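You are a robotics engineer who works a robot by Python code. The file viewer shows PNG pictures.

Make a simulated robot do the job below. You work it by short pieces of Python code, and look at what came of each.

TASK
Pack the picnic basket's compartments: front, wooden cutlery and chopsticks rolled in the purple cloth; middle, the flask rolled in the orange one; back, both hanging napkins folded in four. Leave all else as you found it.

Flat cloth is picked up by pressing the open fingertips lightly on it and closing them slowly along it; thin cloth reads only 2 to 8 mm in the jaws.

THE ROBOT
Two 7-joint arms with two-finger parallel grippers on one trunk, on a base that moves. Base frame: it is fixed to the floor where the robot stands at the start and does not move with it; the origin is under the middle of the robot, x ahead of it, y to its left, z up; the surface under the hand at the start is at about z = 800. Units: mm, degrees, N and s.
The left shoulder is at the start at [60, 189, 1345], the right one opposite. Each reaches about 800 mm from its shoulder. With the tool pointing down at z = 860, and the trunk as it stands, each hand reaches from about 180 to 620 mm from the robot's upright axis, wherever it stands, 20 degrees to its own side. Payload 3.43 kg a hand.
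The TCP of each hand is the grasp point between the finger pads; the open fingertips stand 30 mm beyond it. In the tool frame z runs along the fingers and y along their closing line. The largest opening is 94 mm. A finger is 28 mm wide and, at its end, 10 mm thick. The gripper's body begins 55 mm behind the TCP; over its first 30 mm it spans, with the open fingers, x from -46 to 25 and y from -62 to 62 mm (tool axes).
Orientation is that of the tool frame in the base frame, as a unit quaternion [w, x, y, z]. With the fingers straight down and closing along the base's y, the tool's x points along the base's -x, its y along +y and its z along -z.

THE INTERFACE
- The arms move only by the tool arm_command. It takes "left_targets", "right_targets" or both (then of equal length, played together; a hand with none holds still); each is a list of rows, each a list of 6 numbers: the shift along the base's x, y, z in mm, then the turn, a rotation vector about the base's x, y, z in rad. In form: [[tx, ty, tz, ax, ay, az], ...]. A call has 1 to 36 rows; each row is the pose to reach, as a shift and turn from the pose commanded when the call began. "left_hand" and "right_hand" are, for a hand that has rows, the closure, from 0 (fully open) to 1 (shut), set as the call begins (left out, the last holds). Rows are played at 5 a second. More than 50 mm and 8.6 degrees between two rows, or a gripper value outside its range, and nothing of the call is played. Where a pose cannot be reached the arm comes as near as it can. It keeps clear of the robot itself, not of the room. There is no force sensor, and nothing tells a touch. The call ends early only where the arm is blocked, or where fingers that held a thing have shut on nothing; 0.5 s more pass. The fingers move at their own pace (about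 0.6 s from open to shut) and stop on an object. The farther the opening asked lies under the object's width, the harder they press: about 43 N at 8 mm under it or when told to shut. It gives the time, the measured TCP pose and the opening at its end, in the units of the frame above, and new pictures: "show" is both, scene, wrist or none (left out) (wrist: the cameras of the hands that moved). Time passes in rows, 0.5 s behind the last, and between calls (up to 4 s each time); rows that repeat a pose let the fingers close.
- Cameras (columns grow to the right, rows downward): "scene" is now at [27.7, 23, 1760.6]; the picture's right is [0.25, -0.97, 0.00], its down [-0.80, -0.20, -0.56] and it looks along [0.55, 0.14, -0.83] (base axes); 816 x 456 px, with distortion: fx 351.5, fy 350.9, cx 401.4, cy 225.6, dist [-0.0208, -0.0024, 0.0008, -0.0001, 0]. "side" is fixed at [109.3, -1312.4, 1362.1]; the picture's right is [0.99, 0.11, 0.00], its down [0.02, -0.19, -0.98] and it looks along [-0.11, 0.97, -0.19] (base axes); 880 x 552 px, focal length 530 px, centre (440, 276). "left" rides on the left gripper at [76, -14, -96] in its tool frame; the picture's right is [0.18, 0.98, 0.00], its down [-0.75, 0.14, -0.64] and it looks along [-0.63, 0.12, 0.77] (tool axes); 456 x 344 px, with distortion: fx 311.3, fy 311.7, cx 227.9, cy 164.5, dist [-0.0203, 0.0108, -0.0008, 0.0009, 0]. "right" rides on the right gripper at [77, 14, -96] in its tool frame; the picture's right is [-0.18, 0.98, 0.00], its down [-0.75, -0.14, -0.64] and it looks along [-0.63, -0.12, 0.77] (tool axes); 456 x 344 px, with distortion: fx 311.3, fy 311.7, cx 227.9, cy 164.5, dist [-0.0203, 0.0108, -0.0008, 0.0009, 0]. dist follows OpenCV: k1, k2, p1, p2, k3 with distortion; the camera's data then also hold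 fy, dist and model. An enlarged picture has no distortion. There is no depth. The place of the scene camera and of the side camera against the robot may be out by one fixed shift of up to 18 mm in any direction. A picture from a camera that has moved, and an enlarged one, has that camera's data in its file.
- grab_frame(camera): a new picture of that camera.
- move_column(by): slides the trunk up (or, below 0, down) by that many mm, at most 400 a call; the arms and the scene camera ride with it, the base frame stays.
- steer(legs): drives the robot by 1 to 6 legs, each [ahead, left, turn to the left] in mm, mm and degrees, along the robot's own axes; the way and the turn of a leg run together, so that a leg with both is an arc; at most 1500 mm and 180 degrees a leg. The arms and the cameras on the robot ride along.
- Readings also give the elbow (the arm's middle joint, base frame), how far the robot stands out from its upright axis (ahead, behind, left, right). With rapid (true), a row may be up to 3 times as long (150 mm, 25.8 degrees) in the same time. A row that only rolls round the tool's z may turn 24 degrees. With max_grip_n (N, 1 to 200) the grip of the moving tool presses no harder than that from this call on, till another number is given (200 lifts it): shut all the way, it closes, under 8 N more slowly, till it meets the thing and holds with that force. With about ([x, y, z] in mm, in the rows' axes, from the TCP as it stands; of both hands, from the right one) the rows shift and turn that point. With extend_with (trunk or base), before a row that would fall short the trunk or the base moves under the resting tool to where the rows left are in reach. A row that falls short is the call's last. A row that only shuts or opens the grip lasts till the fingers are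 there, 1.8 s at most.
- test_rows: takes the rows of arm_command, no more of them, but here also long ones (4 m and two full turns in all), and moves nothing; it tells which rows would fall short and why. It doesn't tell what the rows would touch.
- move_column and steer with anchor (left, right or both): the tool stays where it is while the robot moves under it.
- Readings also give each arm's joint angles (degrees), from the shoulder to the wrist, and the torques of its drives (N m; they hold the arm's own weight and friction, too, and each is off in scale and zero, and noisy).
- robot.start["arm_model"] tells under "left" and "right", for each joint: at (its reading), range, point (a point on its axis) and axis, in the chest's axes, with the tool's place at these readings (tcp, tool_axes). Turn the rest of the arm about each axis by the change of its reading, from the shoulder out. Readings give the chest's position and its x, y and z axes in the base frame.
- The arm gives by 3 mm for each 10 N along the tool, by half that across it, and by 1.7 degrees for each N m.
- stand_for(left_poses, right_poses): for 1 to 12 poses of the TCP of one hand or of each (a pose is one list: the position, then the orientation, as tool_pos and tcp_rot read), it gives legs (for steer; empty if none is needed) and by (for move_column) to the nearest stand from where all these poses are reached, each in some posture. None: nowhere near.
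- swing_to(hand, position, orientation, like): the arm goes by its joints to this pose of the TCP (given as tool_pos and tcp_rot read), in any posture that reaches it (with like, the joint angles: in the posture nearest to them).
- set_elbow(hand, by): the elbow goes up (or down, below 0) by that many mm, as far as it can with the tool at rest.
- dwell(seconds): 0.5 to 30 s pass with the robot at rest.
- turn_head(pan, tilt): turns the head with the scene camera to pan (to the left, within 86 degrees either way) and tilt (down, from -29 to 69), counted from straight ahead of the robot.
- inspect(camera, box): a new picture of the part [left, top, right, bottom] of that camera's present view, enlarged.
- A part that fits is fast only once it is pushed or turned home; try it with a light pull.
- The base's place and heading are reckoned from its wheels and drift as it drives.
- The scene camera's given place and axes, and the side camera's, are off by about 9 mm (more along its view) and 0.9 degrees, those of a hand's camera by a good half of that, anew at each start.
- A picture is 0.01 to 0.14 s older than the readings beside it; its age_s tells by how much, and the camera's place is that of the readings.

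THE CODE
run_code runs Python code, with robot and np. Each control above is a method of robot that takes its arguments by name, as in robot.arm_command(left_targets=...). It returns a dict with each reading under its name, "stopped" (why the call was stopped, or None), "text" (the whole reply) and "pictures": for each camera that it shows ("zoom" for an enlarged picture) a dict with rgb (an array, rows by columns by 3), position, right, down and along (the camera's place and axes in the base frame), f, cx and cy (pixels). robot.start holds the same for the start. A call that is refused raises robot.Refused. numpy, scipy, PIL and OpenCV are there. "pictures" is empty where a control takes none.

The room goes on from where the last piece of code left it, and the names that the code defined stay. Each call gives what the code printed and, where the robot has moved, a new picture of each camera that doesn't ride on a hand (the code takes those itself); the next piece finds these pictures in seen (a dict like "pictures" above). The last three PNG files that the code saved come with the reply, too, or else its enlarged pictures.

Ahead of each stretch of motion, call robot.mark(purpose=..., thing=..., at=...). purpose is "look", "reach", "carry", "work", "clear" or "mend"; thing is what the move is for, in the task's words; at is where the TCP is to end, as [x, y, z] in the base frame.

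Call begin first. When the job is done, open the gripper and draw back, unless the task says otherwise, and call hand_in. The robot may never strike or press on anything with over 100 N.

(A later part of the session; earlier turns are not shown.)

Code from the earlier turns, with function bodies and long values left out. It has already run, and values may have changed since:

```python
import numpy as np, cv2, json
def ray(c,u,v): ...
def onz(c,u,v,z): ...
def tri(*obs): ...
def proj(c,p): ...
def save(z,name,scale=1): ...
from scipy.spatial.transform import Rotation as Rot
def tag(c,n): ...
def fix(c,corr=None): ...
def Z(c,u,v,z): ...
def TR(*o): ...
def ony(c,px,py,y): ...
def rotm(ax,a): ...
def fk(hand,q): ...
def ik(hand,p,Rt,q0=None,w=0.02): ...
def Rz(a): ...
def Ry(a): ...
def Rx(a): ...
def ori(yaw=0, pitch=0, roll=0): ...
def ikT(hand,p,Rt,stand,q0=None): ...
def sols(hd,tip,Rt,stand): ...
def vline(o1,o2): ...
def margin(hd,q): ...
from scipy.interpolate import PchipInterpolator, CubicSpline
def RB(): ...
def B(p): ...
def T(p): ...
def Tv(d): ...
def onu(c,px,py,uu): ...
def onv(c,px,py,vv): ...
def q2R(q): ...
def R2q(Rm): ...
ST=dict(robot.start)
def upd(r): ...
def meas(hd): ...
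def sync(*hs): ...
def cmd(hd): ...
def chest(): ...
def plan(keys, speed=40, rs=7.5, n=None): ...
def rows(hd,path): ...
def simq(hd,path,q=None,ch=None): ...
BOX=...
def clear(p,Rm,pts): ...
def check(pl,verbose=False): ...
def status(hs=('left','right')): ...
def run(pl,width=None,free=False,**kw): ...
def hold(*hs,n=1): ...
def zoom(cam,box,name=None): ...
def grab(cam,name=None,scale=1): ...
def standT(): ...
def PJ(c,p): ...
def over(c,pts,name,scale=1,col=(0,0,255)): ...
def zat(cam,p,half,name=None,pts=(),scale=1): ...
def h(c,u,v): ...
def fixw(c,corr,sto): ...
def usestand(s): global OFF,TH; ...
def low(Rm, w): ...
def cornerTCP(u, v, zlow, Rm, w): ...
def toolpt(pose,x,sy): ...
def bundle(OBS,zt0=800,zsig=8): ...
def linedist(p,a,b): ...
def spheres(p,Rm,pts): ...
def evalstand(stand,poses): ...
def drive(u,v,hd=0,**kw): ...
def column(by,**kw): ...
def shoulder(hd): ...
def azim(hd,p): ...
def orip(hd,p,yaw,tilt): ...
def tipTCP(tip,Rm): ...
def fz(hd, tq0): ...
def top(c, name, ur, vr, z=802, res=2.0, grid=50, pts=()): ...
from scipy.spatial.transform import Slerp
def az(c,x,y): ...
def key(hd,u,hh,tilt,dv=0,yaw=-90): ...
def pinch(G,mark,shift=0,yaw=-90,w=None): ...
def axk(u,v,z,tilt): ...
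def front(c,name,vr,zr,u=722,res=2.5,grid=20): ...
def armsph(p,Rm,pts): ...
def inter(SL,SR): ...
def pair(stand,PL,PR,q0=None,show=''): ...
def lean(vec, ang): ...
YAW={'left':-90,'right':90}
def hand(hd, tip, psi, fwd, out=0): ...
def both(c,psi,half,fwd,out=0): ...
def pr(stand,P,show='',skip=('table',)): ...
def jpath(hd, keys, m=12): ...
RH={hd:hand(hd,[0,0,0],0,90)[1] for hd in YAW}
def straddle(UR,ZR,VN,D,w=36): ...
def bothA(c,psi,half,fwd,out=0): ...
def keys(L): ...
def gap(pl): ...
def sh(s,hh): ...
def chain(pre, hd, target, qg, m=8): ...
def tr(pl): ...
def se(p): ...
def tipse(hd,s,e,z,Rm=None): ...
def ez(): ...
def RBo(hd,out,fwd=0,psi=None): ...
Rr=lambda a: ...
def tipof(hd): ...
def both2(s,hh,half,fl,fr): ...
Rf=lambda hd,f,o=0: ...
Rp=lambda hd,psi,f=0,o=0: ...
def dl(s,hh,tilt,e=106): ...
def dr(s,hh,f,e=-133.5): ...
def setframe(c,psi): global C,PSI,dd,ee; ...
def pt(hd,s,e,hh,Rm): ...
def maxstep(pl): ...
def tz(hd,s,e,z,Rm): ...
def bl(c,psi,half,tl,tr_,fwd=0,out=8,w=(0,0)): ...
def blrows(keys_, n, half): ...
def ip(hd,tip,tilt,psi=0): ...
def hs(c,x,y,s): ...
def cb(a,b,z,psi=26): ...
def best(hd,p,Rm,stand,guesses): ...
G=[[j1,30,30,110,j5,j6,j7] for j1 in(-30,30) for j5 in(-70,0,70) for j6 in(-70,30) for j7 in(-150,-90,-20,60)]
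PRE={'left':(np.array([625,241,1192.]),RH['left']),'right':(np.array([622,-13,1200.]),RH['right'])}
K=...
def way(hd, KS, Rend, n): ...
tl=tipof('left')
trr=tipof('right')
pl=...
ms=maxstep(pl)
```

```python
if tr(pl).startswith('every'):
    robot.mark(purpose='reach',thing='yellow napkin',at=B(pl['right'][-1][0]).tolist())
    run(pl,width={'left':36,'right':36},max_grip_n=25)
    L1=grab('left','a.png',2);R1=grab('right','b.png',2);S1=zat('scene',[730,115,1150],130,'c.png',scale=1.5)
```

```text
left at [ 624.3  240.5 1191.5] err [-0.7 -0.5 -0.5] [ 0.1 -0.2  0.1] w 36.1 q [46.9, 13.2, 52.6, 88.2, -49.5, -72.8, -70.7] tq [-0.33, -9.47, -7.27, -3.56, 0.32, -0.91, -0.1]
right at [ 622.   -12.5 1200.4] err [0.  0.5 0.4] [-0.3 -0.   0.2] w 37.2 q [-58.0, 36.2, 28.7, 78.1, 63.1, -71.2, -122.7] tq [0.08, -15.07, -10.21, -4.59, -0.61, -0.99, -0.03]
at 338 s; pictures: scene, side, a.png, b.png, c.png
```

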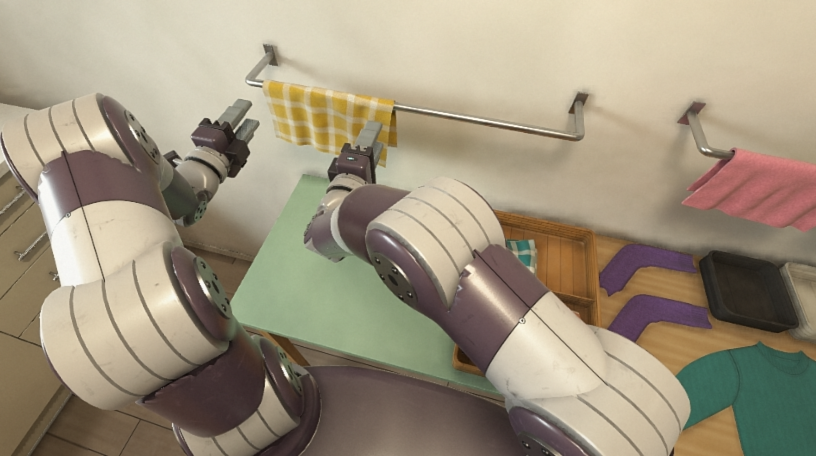

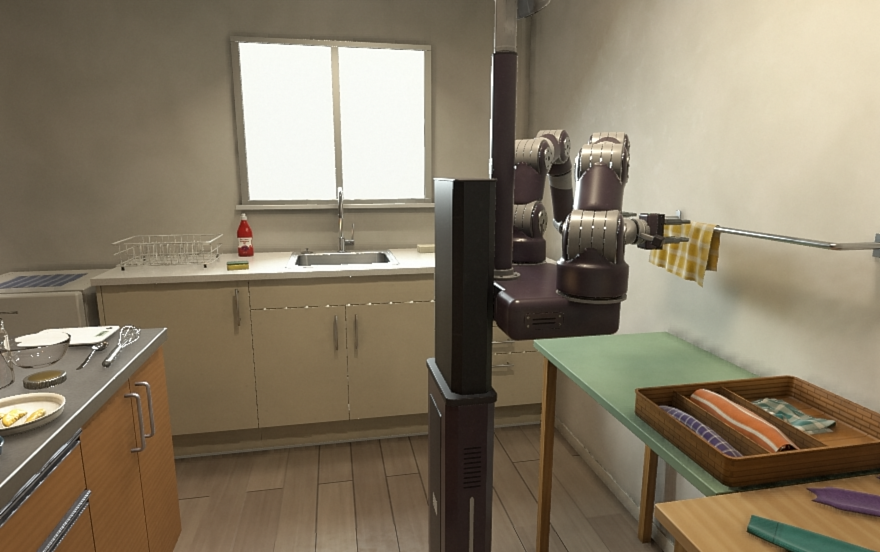

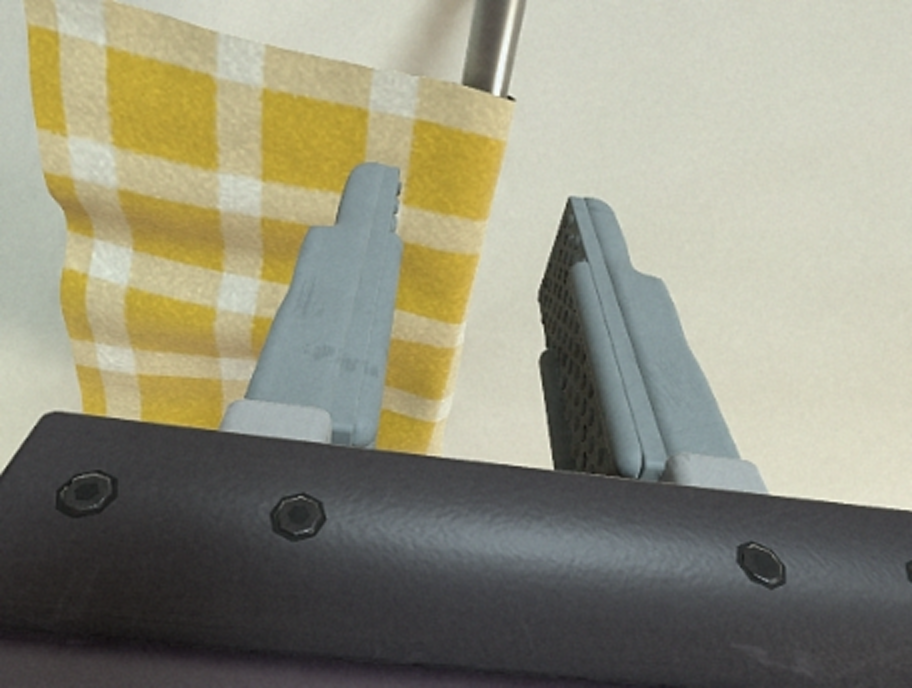

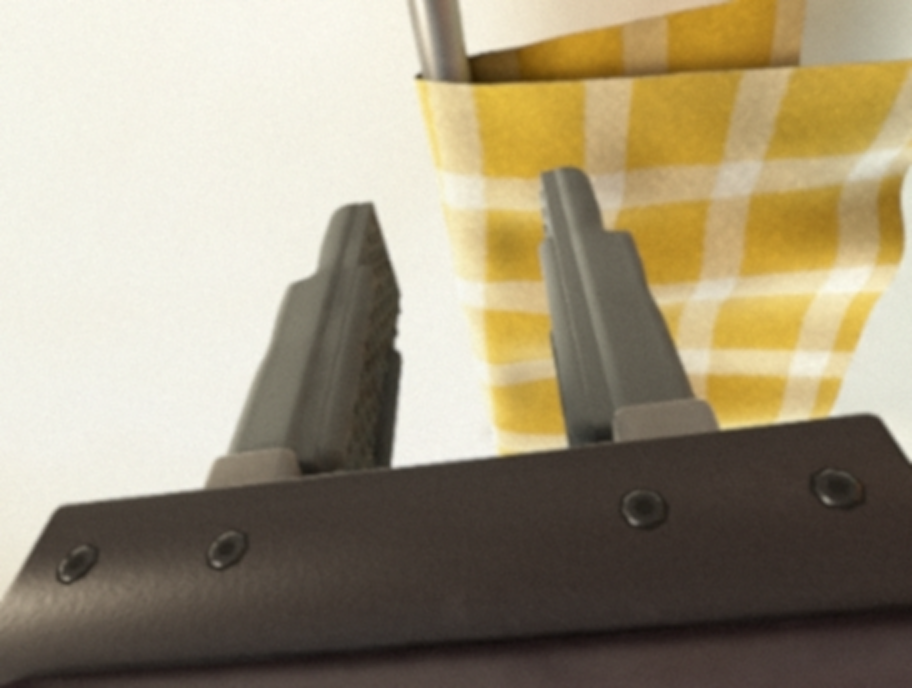

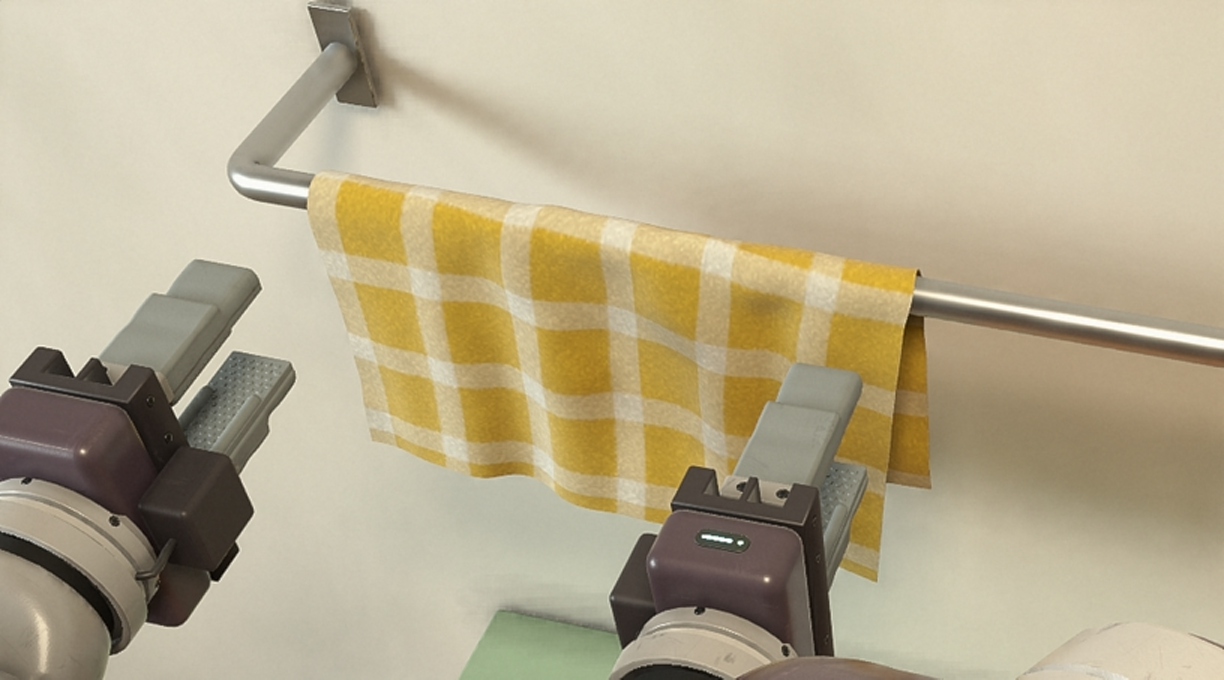

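```python
print('L edge on u=731',onu(*h(L1,487,91),731),'rail top/bot',onu(*h(L1,521,30),738),onu(*h(L1,470,25),738))
print('R edge on u=728',onu(*h(R1,446,81),728),'rail top/bot',onu(*h(R1,413,25),735),onu(*h(R1,461,22),735))
```

```text
L edge on u=731 [ 731.   248.5 1196.6] rail top/bot [ 738.   266.5 1203.9] [ 738.   265.2 1188. ]
R edge on u=728 [ 728.   -25.7 1204.2] rail top/bot [ 735.   -42.3 1211.8] [ 735.   -40.4 1196.7]
at 338 s; pictures: none, as the robot has not moved
```

```python
pl=plan({'left':[(np.array([678,238,1193.]),RH['left'])],'right':[(np.array([676,-12,1201.]),RH['right'])]},speed=22)
if tr(pl).startswith('every'):
    robot.mark(purpose='reach',thing='yellow napkin',at=B(pl['right'][-1][0]).tolist())
    run(pl)
    L2=grab('left','a.png',2);R2=grab('right','b.png',2);S2=zat('scene',[730,115,1150],130,'c.png',scale=1.5)
```

```text
left at [ 677.7  237.9 1192.1] err [-0.3 -0.1 -0.9] [ 0.1 -0.1  0. ] w 36.1 q [40.8, 19.4, 49.2, 80.6, -44.7, -67.4, -69.1] tq [-0.15, -10.47, -7.75, -4.02, 0.34, -0.94, -0.06]
right at [ 676.7  -11.6 1201.2] err [0.7 0.4 0.2] [-0.3 -0.1  0.2] w 37.2 q [-52.6, 42.5, 24.7, 70.5, 60.0, -65.7, -125.9] tq [0.65, -16.78, -10.94, -4.72, -0.69, -0.88, -0.06]
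at 339 s; pictures: scene, side, a.png, b.png, c.png
```

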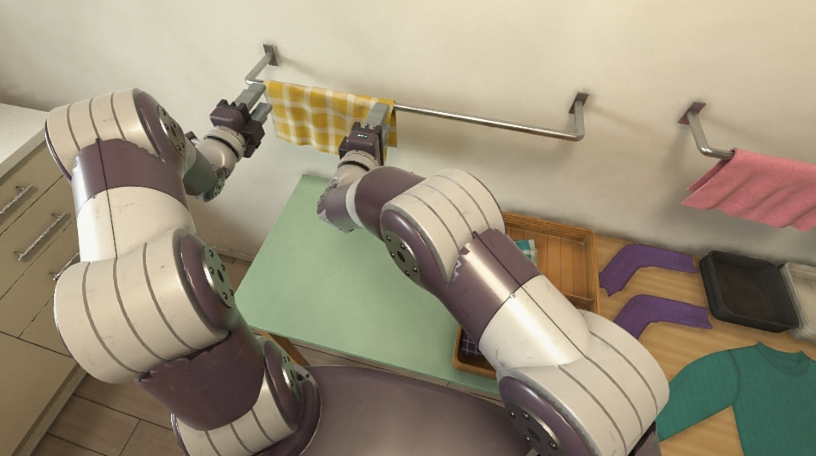

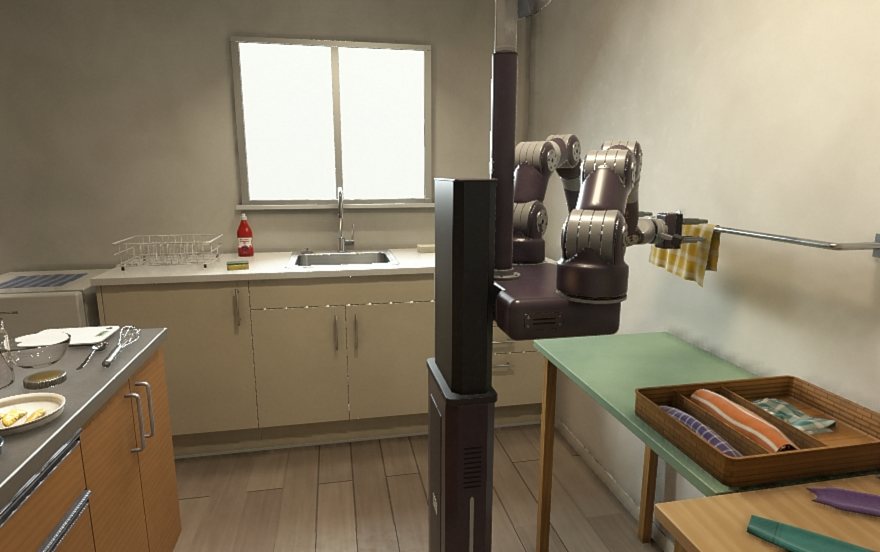

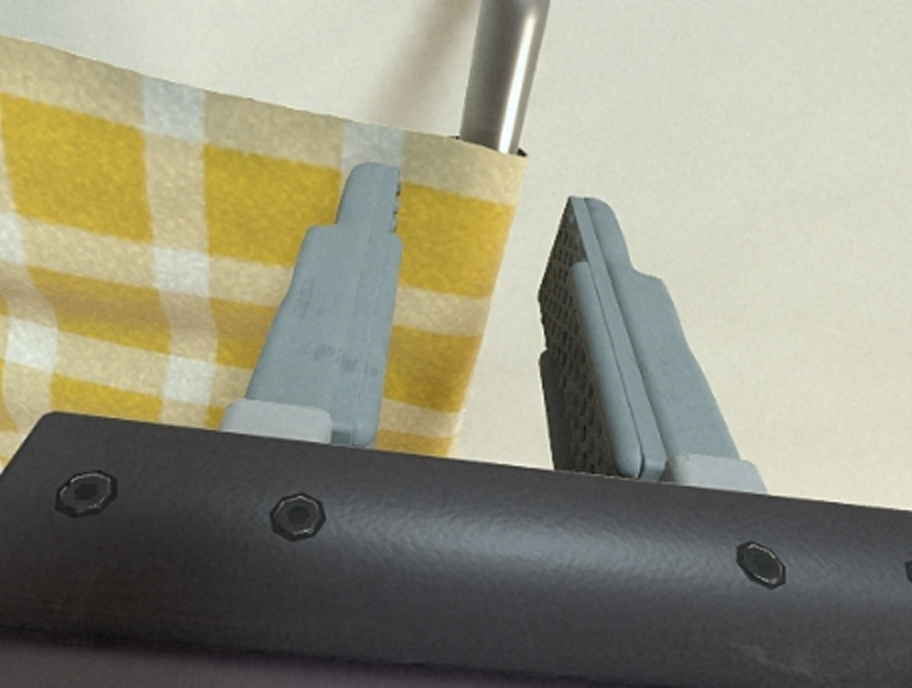

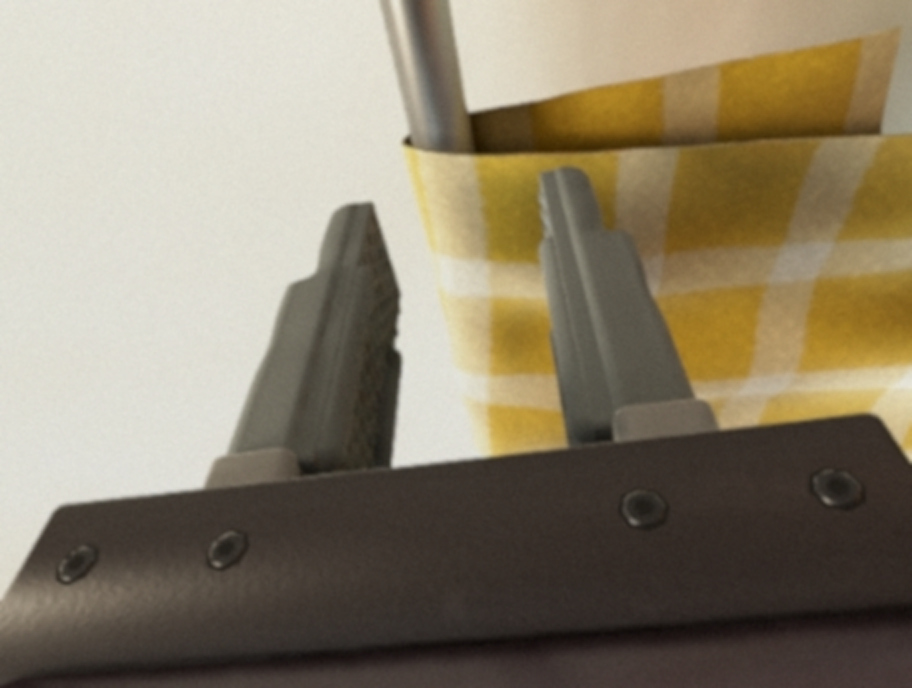

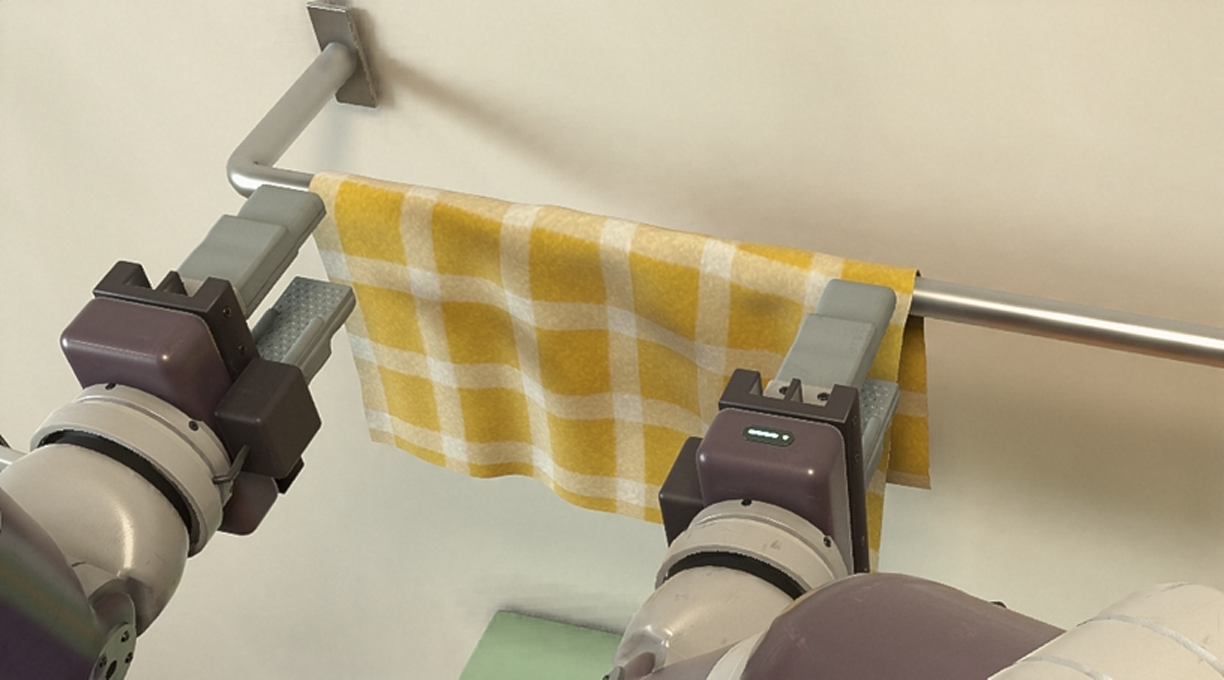

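```python
print('L top edge',TR(h(L1,516,99),h(L2,526,156)),'L stripe3 up',TR(h(L1,418,76),h(L2,402,130)),'stripe3 low',TR(h(L1,372,68),h(L2,345,121)))
print('R top edge',TR(h(R1,416,76),h(R2,403,145)),'R s4 low',TR(h(R1,472,83),h(R2,477,154)),'s3 up',TR(h(R1,586,80),h(R2,617,150)),'back corner',TR(h(R1,800,0),h(R2,900,28)))
for nm,c,a,b in(('L',L2,(540,50),(474,45)),('R',R2,(393,50),(456,45))):
    for u in(730,735,740):
        p1=onu(*h(c,*a),u);p2=onu(*h(c,*b),u);print(nm,u,p1,p2,'dia',abs(p1[2]-p2[2]).round(1),'mid',((p1[2]+p2[2])/2).round(1))
# stripes along the edges
for nm,c,u,L in(('L',L1,730,[(418,76),(372,68),(265,44),(220,34),(103,10),(58,2),(25,0)]),('R',R2,727,[(424,150),(477,154),(617,150),(676,146),(820,139),(880,135)])):
    print(nm,[onu(*h(c,*x),u).round(1).tolist() for x in L])
print('R back',[onv(*h(R2,*x),-27).round(1).tolist() for x in [(480,112),(530,103),(665,76),(718,65),(862,36),(900,28)]])
za=zoom('left',[180,20,300,110],'a.png');zb=zoom('right',[170,20,290,110],'b.png')
```

```text
L top edge (array([ 748.6,  241.5, 1208.3]), [1.0, 1.0]) L stripe3 up (array([ 732.3,  249.1, 1173.2]), [1.0, 1.0]) stripe3 low (array([ 729.4,  250.1, 1159.1]), [0.7, 0.7])
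R top edge (array([ 720.4,  -31.2, 1212.4]), [0.1, 0.1]) R s4 low (array([ 719.7,  -26.3, 1195.5]), [0.1, 0.1]) s3 up (array([ 726.3,  -18.4, 1160.8]), [0.6, 0.6]) back corner (array([ 750.5,  -25.4, 1086.2]), [2.0, 2.0])
L 730 [ 730.   274.  1200.5] [ 730.   272.4 1185.7] dia 14.8 mid 1193.1
L 735 [ 735.   272.7 1201.4] [ 735.   271.1 1186.1] dia 15.3 mid 1193.8
L 740 [ 740.   271.5 1202.3] [ 740.   269.8 1186.5] dia 15.8 mid 1194.4
R 730 [ 730.   -50.2 1211.1] [ 730.   -48.7 1196.5] dia 14.6 mid 1203.8
R 735 [ 735.   -49.  1211.9] [ 735.   -47.4 1196.8] dia 15.1 mid 1204.4
R 740 [ 740.   -47.7 1212.7] [ 740.   -46.  1197.2] dia 15.5 mid 1205.0
L [[730.0, 249.7, 1174.2], [730.0, 249.6, 1159.7], [730.0, 251.1, 1127.0], [730.0, 251.7, 1113.7], [730.0, 252.7, 1080.1], [730.0, 252.7, 1067.5], [730.0, 251.6, 1058.1]]
R [[727.0, -26.4, 1208.8], [727.0, -23.0, 1195.8], [727.0, -17.9, 1161.2], [727.0, -16.4, 1146.7], [727.0, -12.2, 1111.9], [727.0, -10.7, 1097.7]]
R back [[744.1, -27.0, 1194.2], [744.2, -27.0, 1180.7], [746.5, -27.0, 1145.1], [747.8, -27.0, 1131.3], [750.3, -27.0, 1094.7], [751.2, -27.0, 1085.1]]
at 339 s; pictures: a.png, b.png
```

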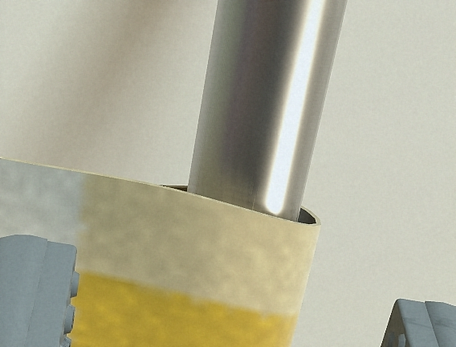

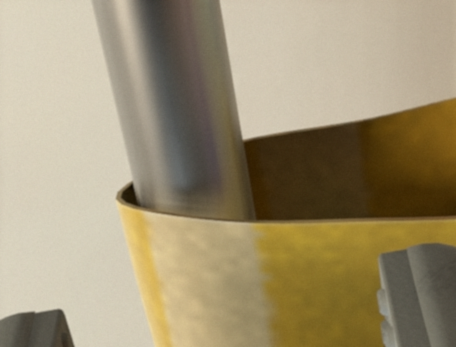

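```python
def fpts(hd):
    p,Rm=meas(hd);w=ST[hd+'_width'];return [p+Rm@np.array([x,s*y,30]) for x in(-14,14) for s in(-1,1) for y in(w/2,w/2+10)]
ZZ={}
for hd,c0,nm,u,z in(('left',[720,245,1196],'a.png',738,1194.3),('right',[720,-25,1200],'b.png',735,1204.3)):
    pts=fpts(hd)+[[u,v,z] for v in np.arange(-80,300,10)]
    ZZ[hd]=zat('scene',c0,32,None);over(ZZ[hd],pts,nm,1.5,col=(255,0,0))
```

```text
at 339 s; pictures: a.png, b.png
```

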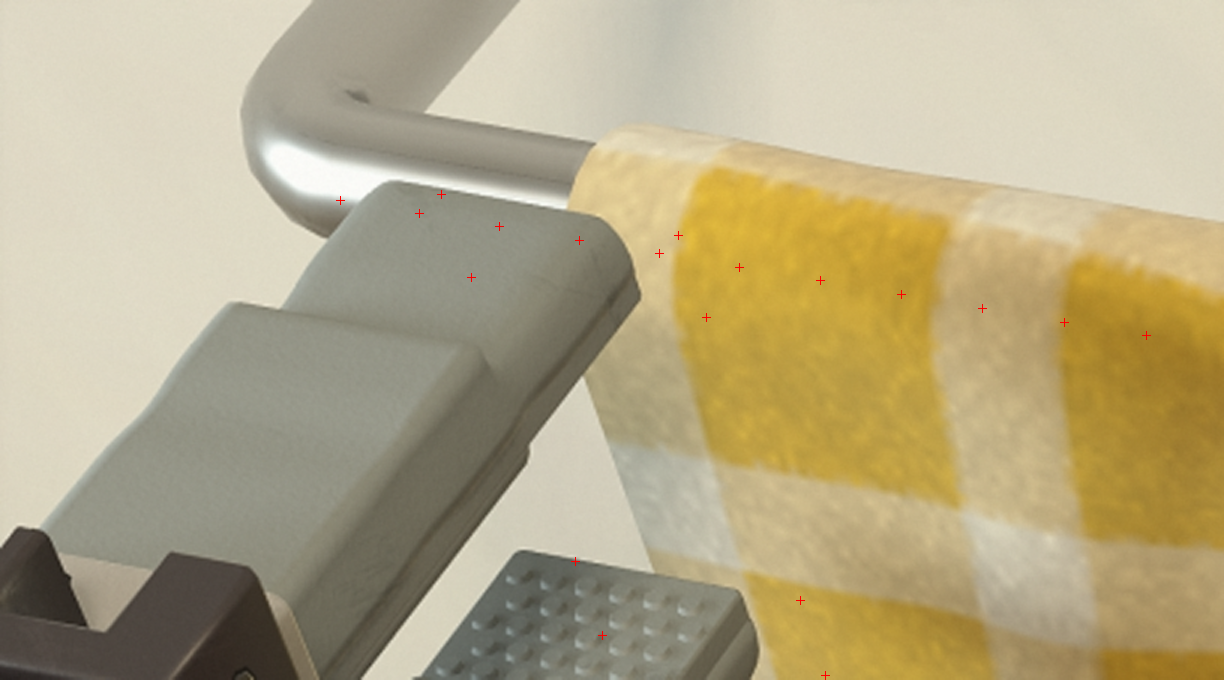

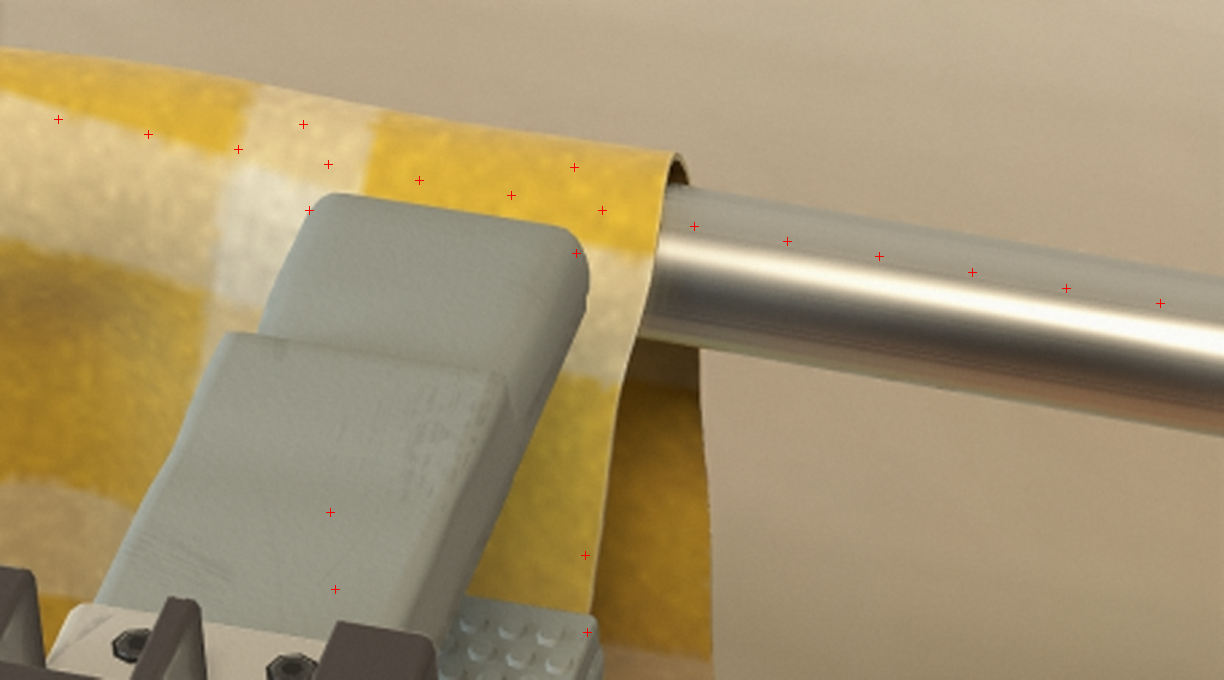

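```python
UR={'left':741,'right':735};ZR={'left':1194.6,'right':1204.3};VN={'left':235.5,'right':-12};D={'left':-22,'right':0}
BOX.pop('yellow',None)
K={}
for hd in YAW:
    w=ST[hd+'_width'];u0=UR[hd]-30+2.5+max(0,-D[hd]);zl=ZR[hd]+9.3-w/2+0.3;ub=cmd(hd)[0][0]
    K[hd]=[(np.array(p,float),RH[hd]) for p in([ub+.35*(u0-ub),VN[hd],zl+7],[ub+.75*(u0-ub),VN[hd],zl+6],[u0-1,VN[hd],zl+4.5],[u0,VN[hd],zl+1.5],[u0,VN[hd],zl])]
print(maxstep(K),tr(K))
if tr(K).startswith('every'):
    robot.mark(purpose='reach',thing='yellow napkin',at=B(K['right'][-1][0]).tolist())
    run(K)
    L3=grab('left','a.png',2);R3=grab('right','b.png',2);S3=zat('scene',[730,115,1150],130,'c.png',scale=1.5)
```

```text
(np.float64(1.4164585487723651e-30), np.float64(23.021728866442675)) every row is in reach
left at [ 735.2  235.5 1187.5] err [-0.3  0.   1.4] [ 0.1 -0.4 -0.1] w 36.5 q [35.6, 28.6, 44.4, 70.6, -41.3, -61.5, -67.1] tq [-0.74, -9.67, -7.08, -3.53, 0.1, -0.35, -0.11]
right at [ 708.   -11.5 1195.6] err [0.5 0.5 0.3] [-0.2 -0.5  0.3] w 36.1 q [-49.6, 47.8, 22.2, 64.8, 58.2, -62.9, -127.2] tq [0.05, -15.77, -10.35, -4.84, -0.49, -0.66, -0.01]
at 342 s; pictures: scene, side, a.png, b.png, c.png
```

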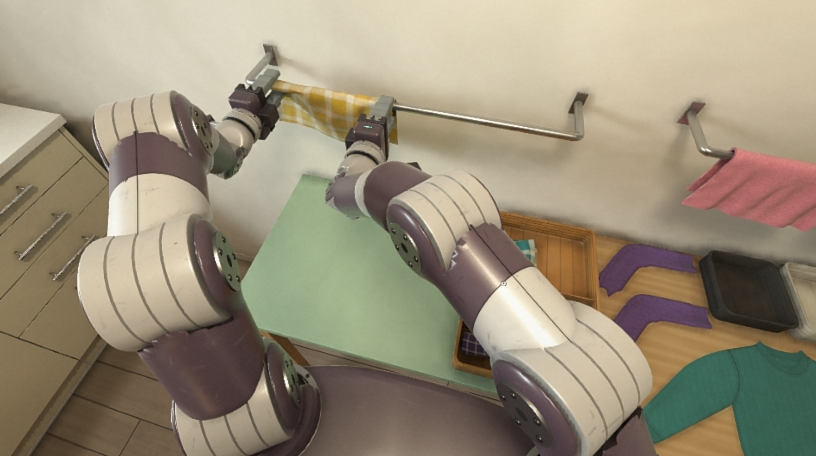

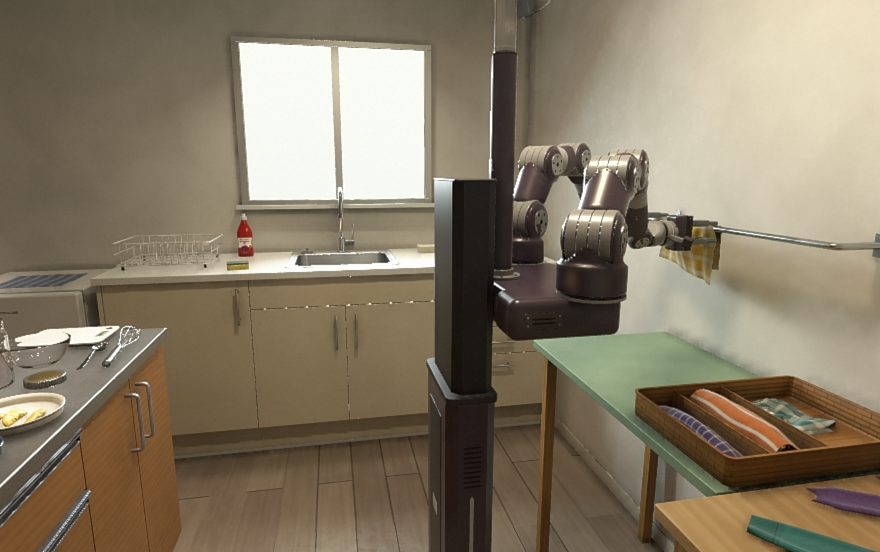

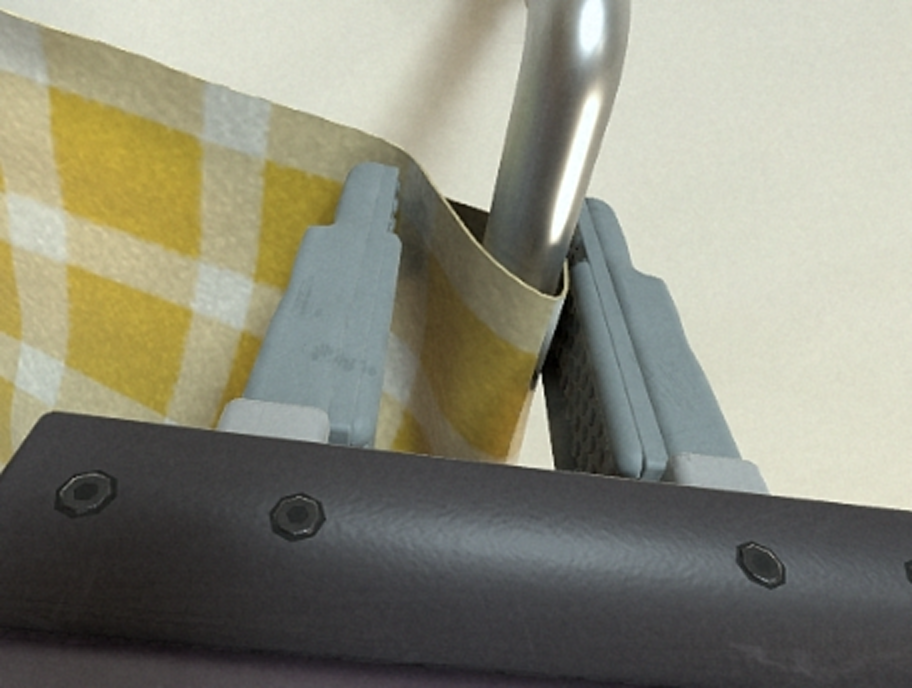

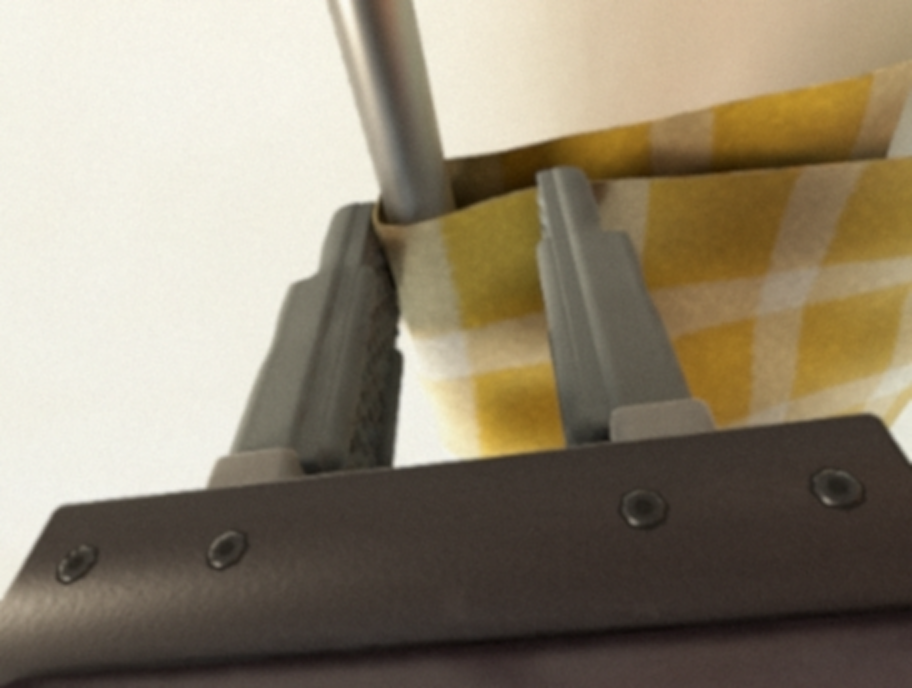

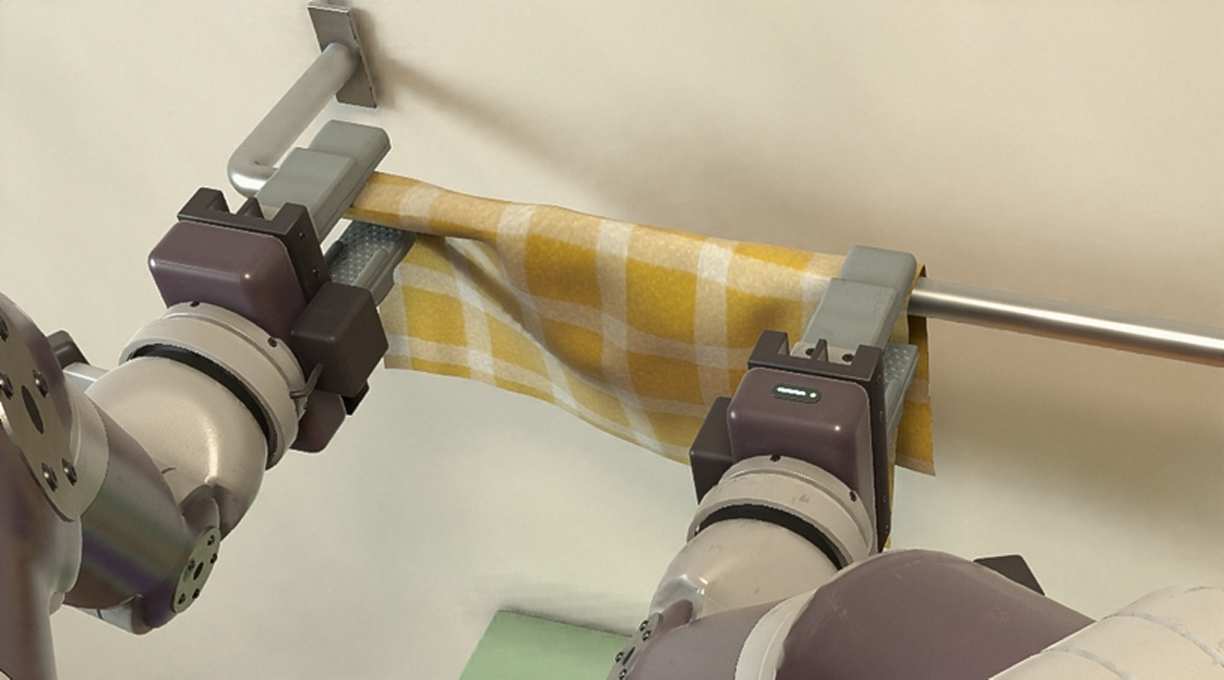

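```python
p,Rm=cmd('left')
K={'left':[(p+[-d,0,dz],Rm) for d,dz in((3,.6),(9,.9),(15,1),(20,1),(22,1))]}
robot.mark(purpose='work',thing='yellow napkin',at=B(K['left'][-1][0]).tolist())
run(K)
L4=grab('left','a.png',2);R4=grab('right','b.png',2);S4=zat('scene',[730,115,1150],130,'c.png',scale=1.5)
```

```text
left at [ 712.8  235.9 1186.1] err [-0.7  0.4 -1. ] [ 0.2 -0.1 -0. ] w 36.1 q [37.4, 25.0, 46.7, 74.6, -42.4, -64.0, -68.1] tq [-0.05, -11.37, -7.89, -4.36, 0.35, -1.02, -0.11]
at 345 s; pictures: scene, side, a.png, b.png, c.png
```

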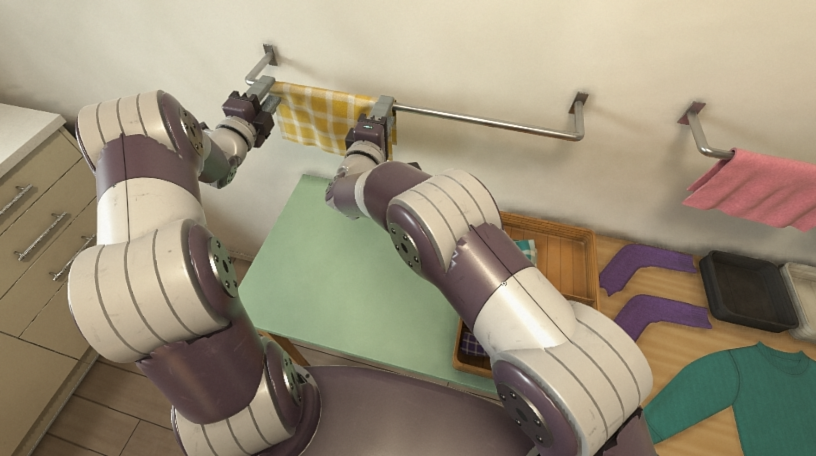

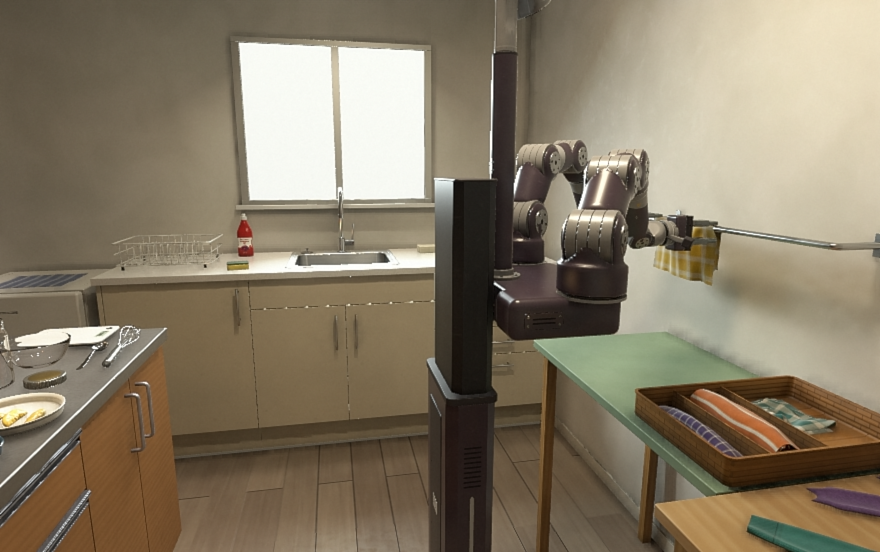

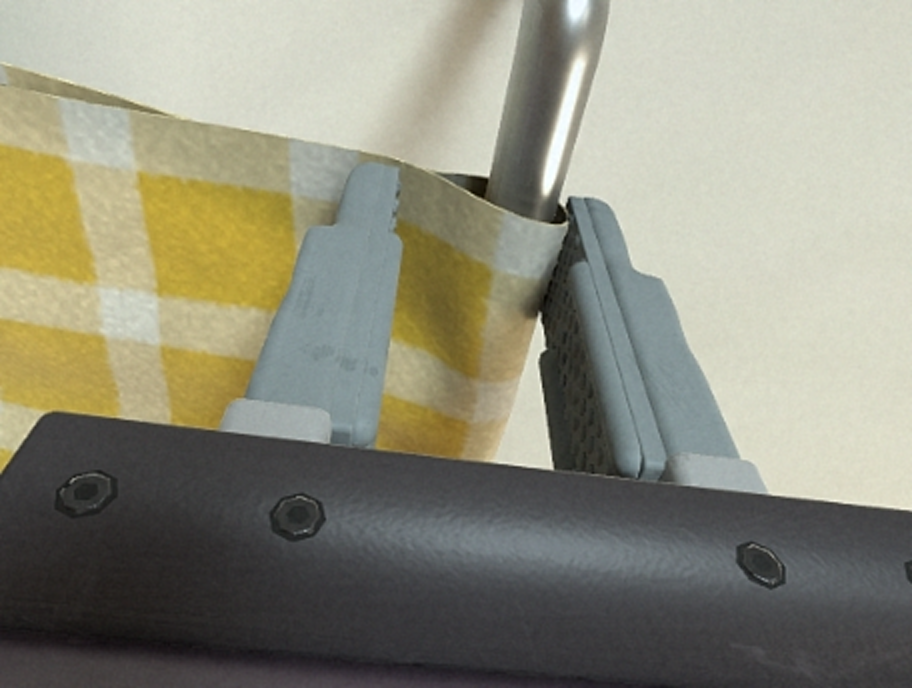

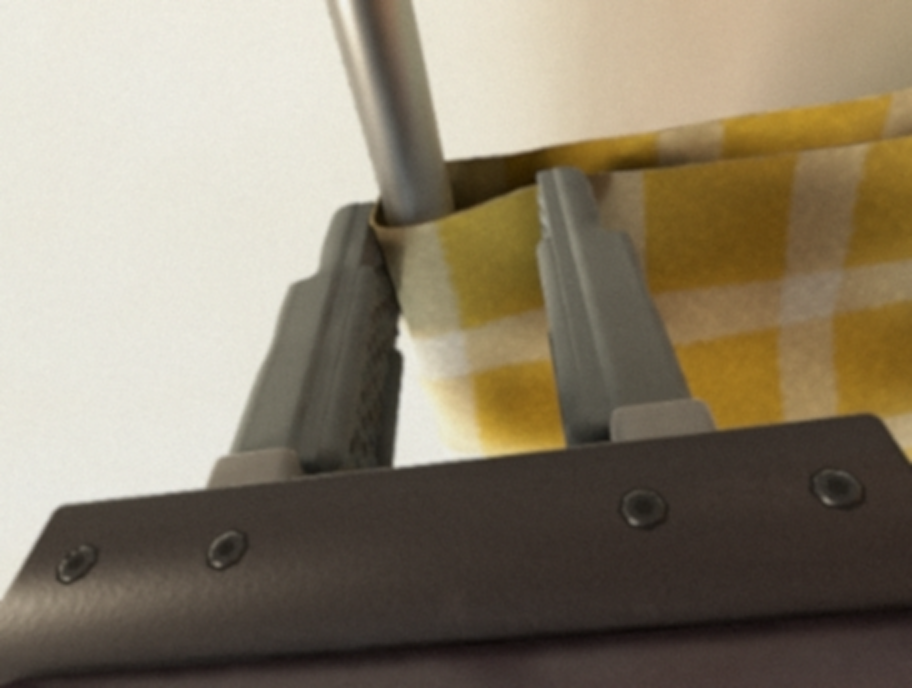

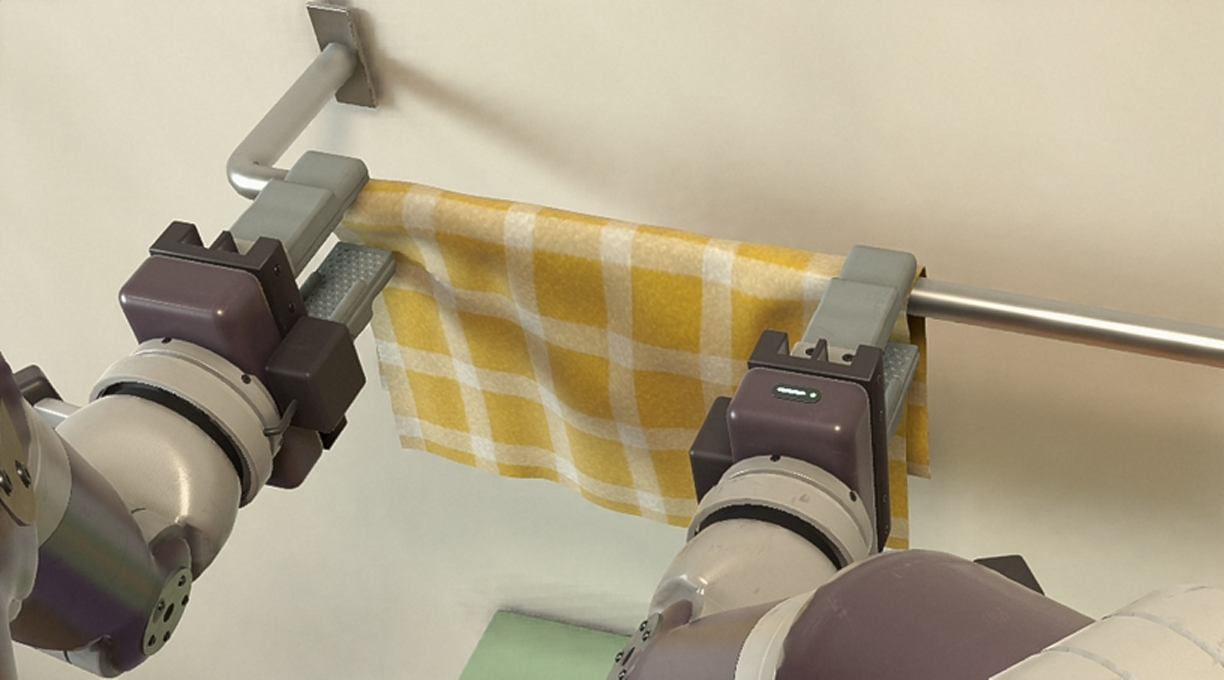

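```python
za=zoom('left',[190,60,310,150],None);zb=zoom('right',[160,60,280,150],None)
save(za,'a.png',2);save(zb,'b.png',2)
zs=zat('side',[735,100,1130],50,'c.png',scale=1.3)
```

```text
at 345 s; pictures: a.png, b.png, c.png
```

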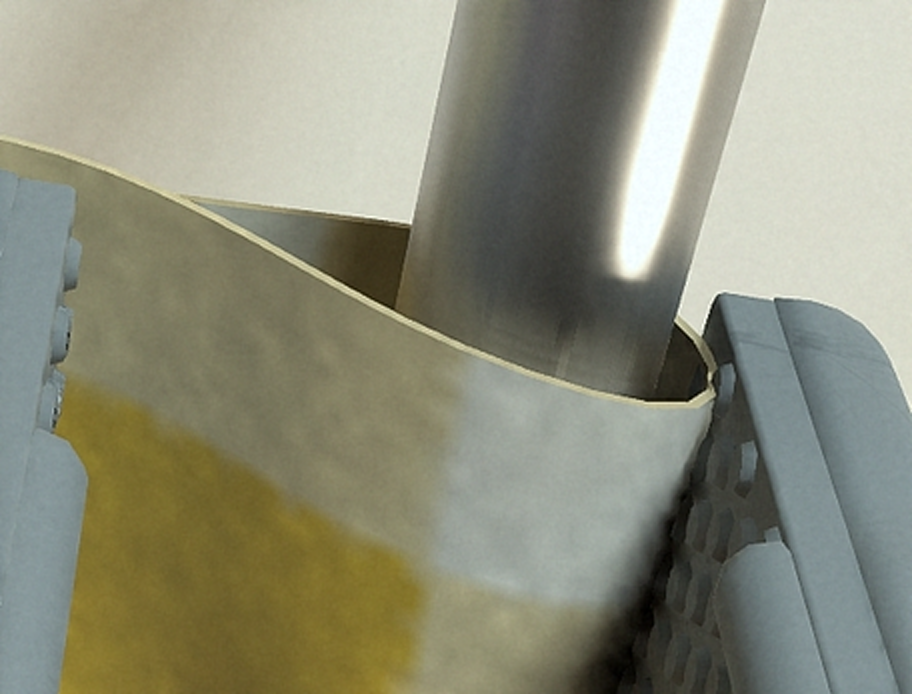

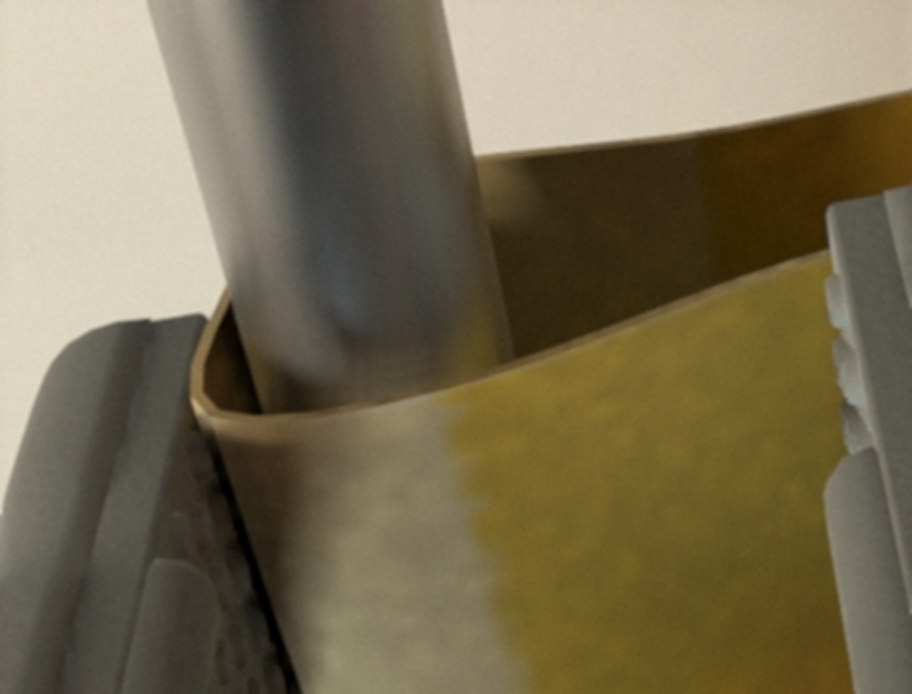

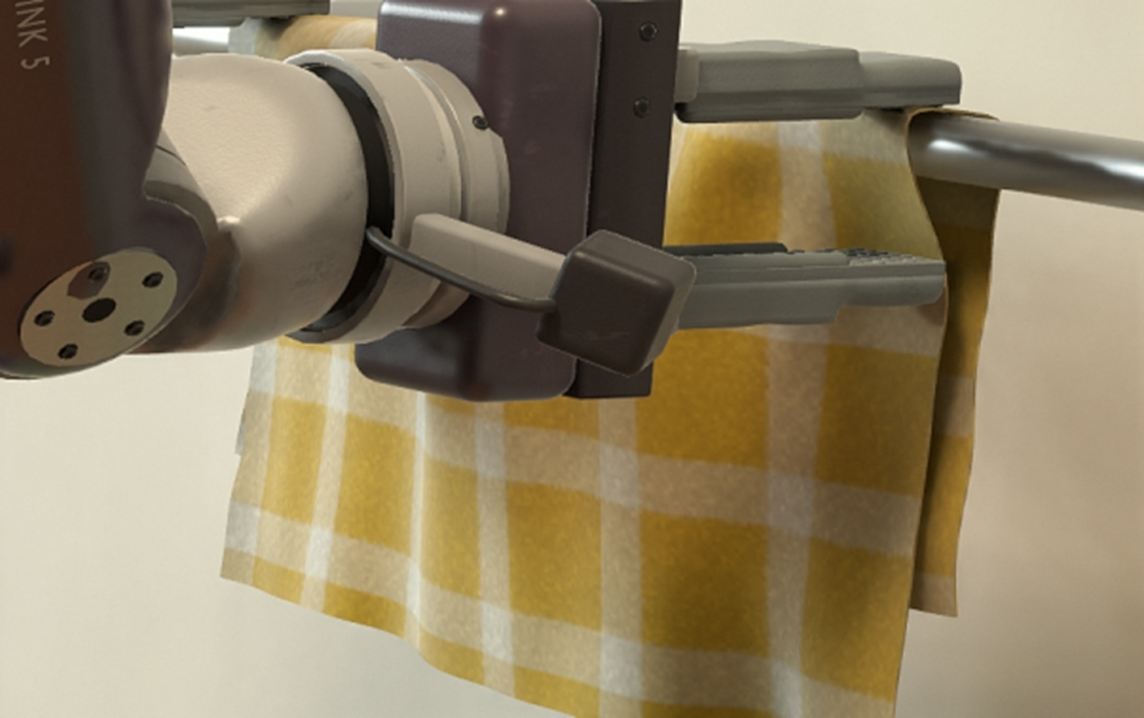

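```python
print('L edge',[onv(*h(za,*x),249).round(1).tolist() for x in [(465,352),(560,385),(650,404),(700,402),(713,380),(695,335),(180,197),(330,213),(408,226)]])
print('R edge',[onv(*h(zb,*x),-26).round(1).tolist() for x in [(445,392),(350,409),(270,418),(215,414),(196,385),(210,330),(480,157),(700,136),(825,253)]])
print('L rail',onu(*h(za,690,250),741),onu(*h(za,408,250),741));print('R rail',onu(*h(zb,220,250),735),onu(*h(zb,493,250),735))
print('R back s6',[onv(*h(R4,*x),-27).round(1).tolist() for x in [(660,131),(724,120),(890,95)]])
print('L front',[onv(*h(L4,*x),249).round(1).tolist() for x in [(292,139),(128,107),(62,98)]])
```

```text
L edge [[730.3, 249.0, 1189.2], [728.3, 249.0, 1194.2], [727.8, 249.0, 1199.1], [728.9, 249.0, 1202.0], [731.5, 249.0, 1203.1], [736.5, 249.0, 1202.8], [743.3, 249.0, 1173.4], [744.3, 249.0, 1182.1], [744.3, 249.0, 1186.7]]
R edge [[722.9, -26.0, 1198.5], [722.6, -26.0, 1203.8], [723.0, -26.0, 1208.4], [724.3, -26.0, 1211.7], [728.0, -26.0, 1213.3], [734.3, -26.0, 1213.3], [752.0, -26.0, 1197.7], [749.7, -26.0, 1183.6], [732.0, -26.0, 1177.2]]
L rail [ 741.   251.9 1202.3] [ 741.   249.1 1186.5]
R rail [ 735.   -30.6 1211.5] [ 735.   -27.9 1195.9]
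R back s6 [[746.6, -27.0, 1148.5], [746.9, -27.0, 1134.6], [746.0, -27.0, 1100.7]]
L front [[748.1, 249.0, 1143.4], [750.7, 249.0, 1108.0], [749.9, 249.0, 1094.9]]
at 345 s; pictures: none, as the robot has not moved
```

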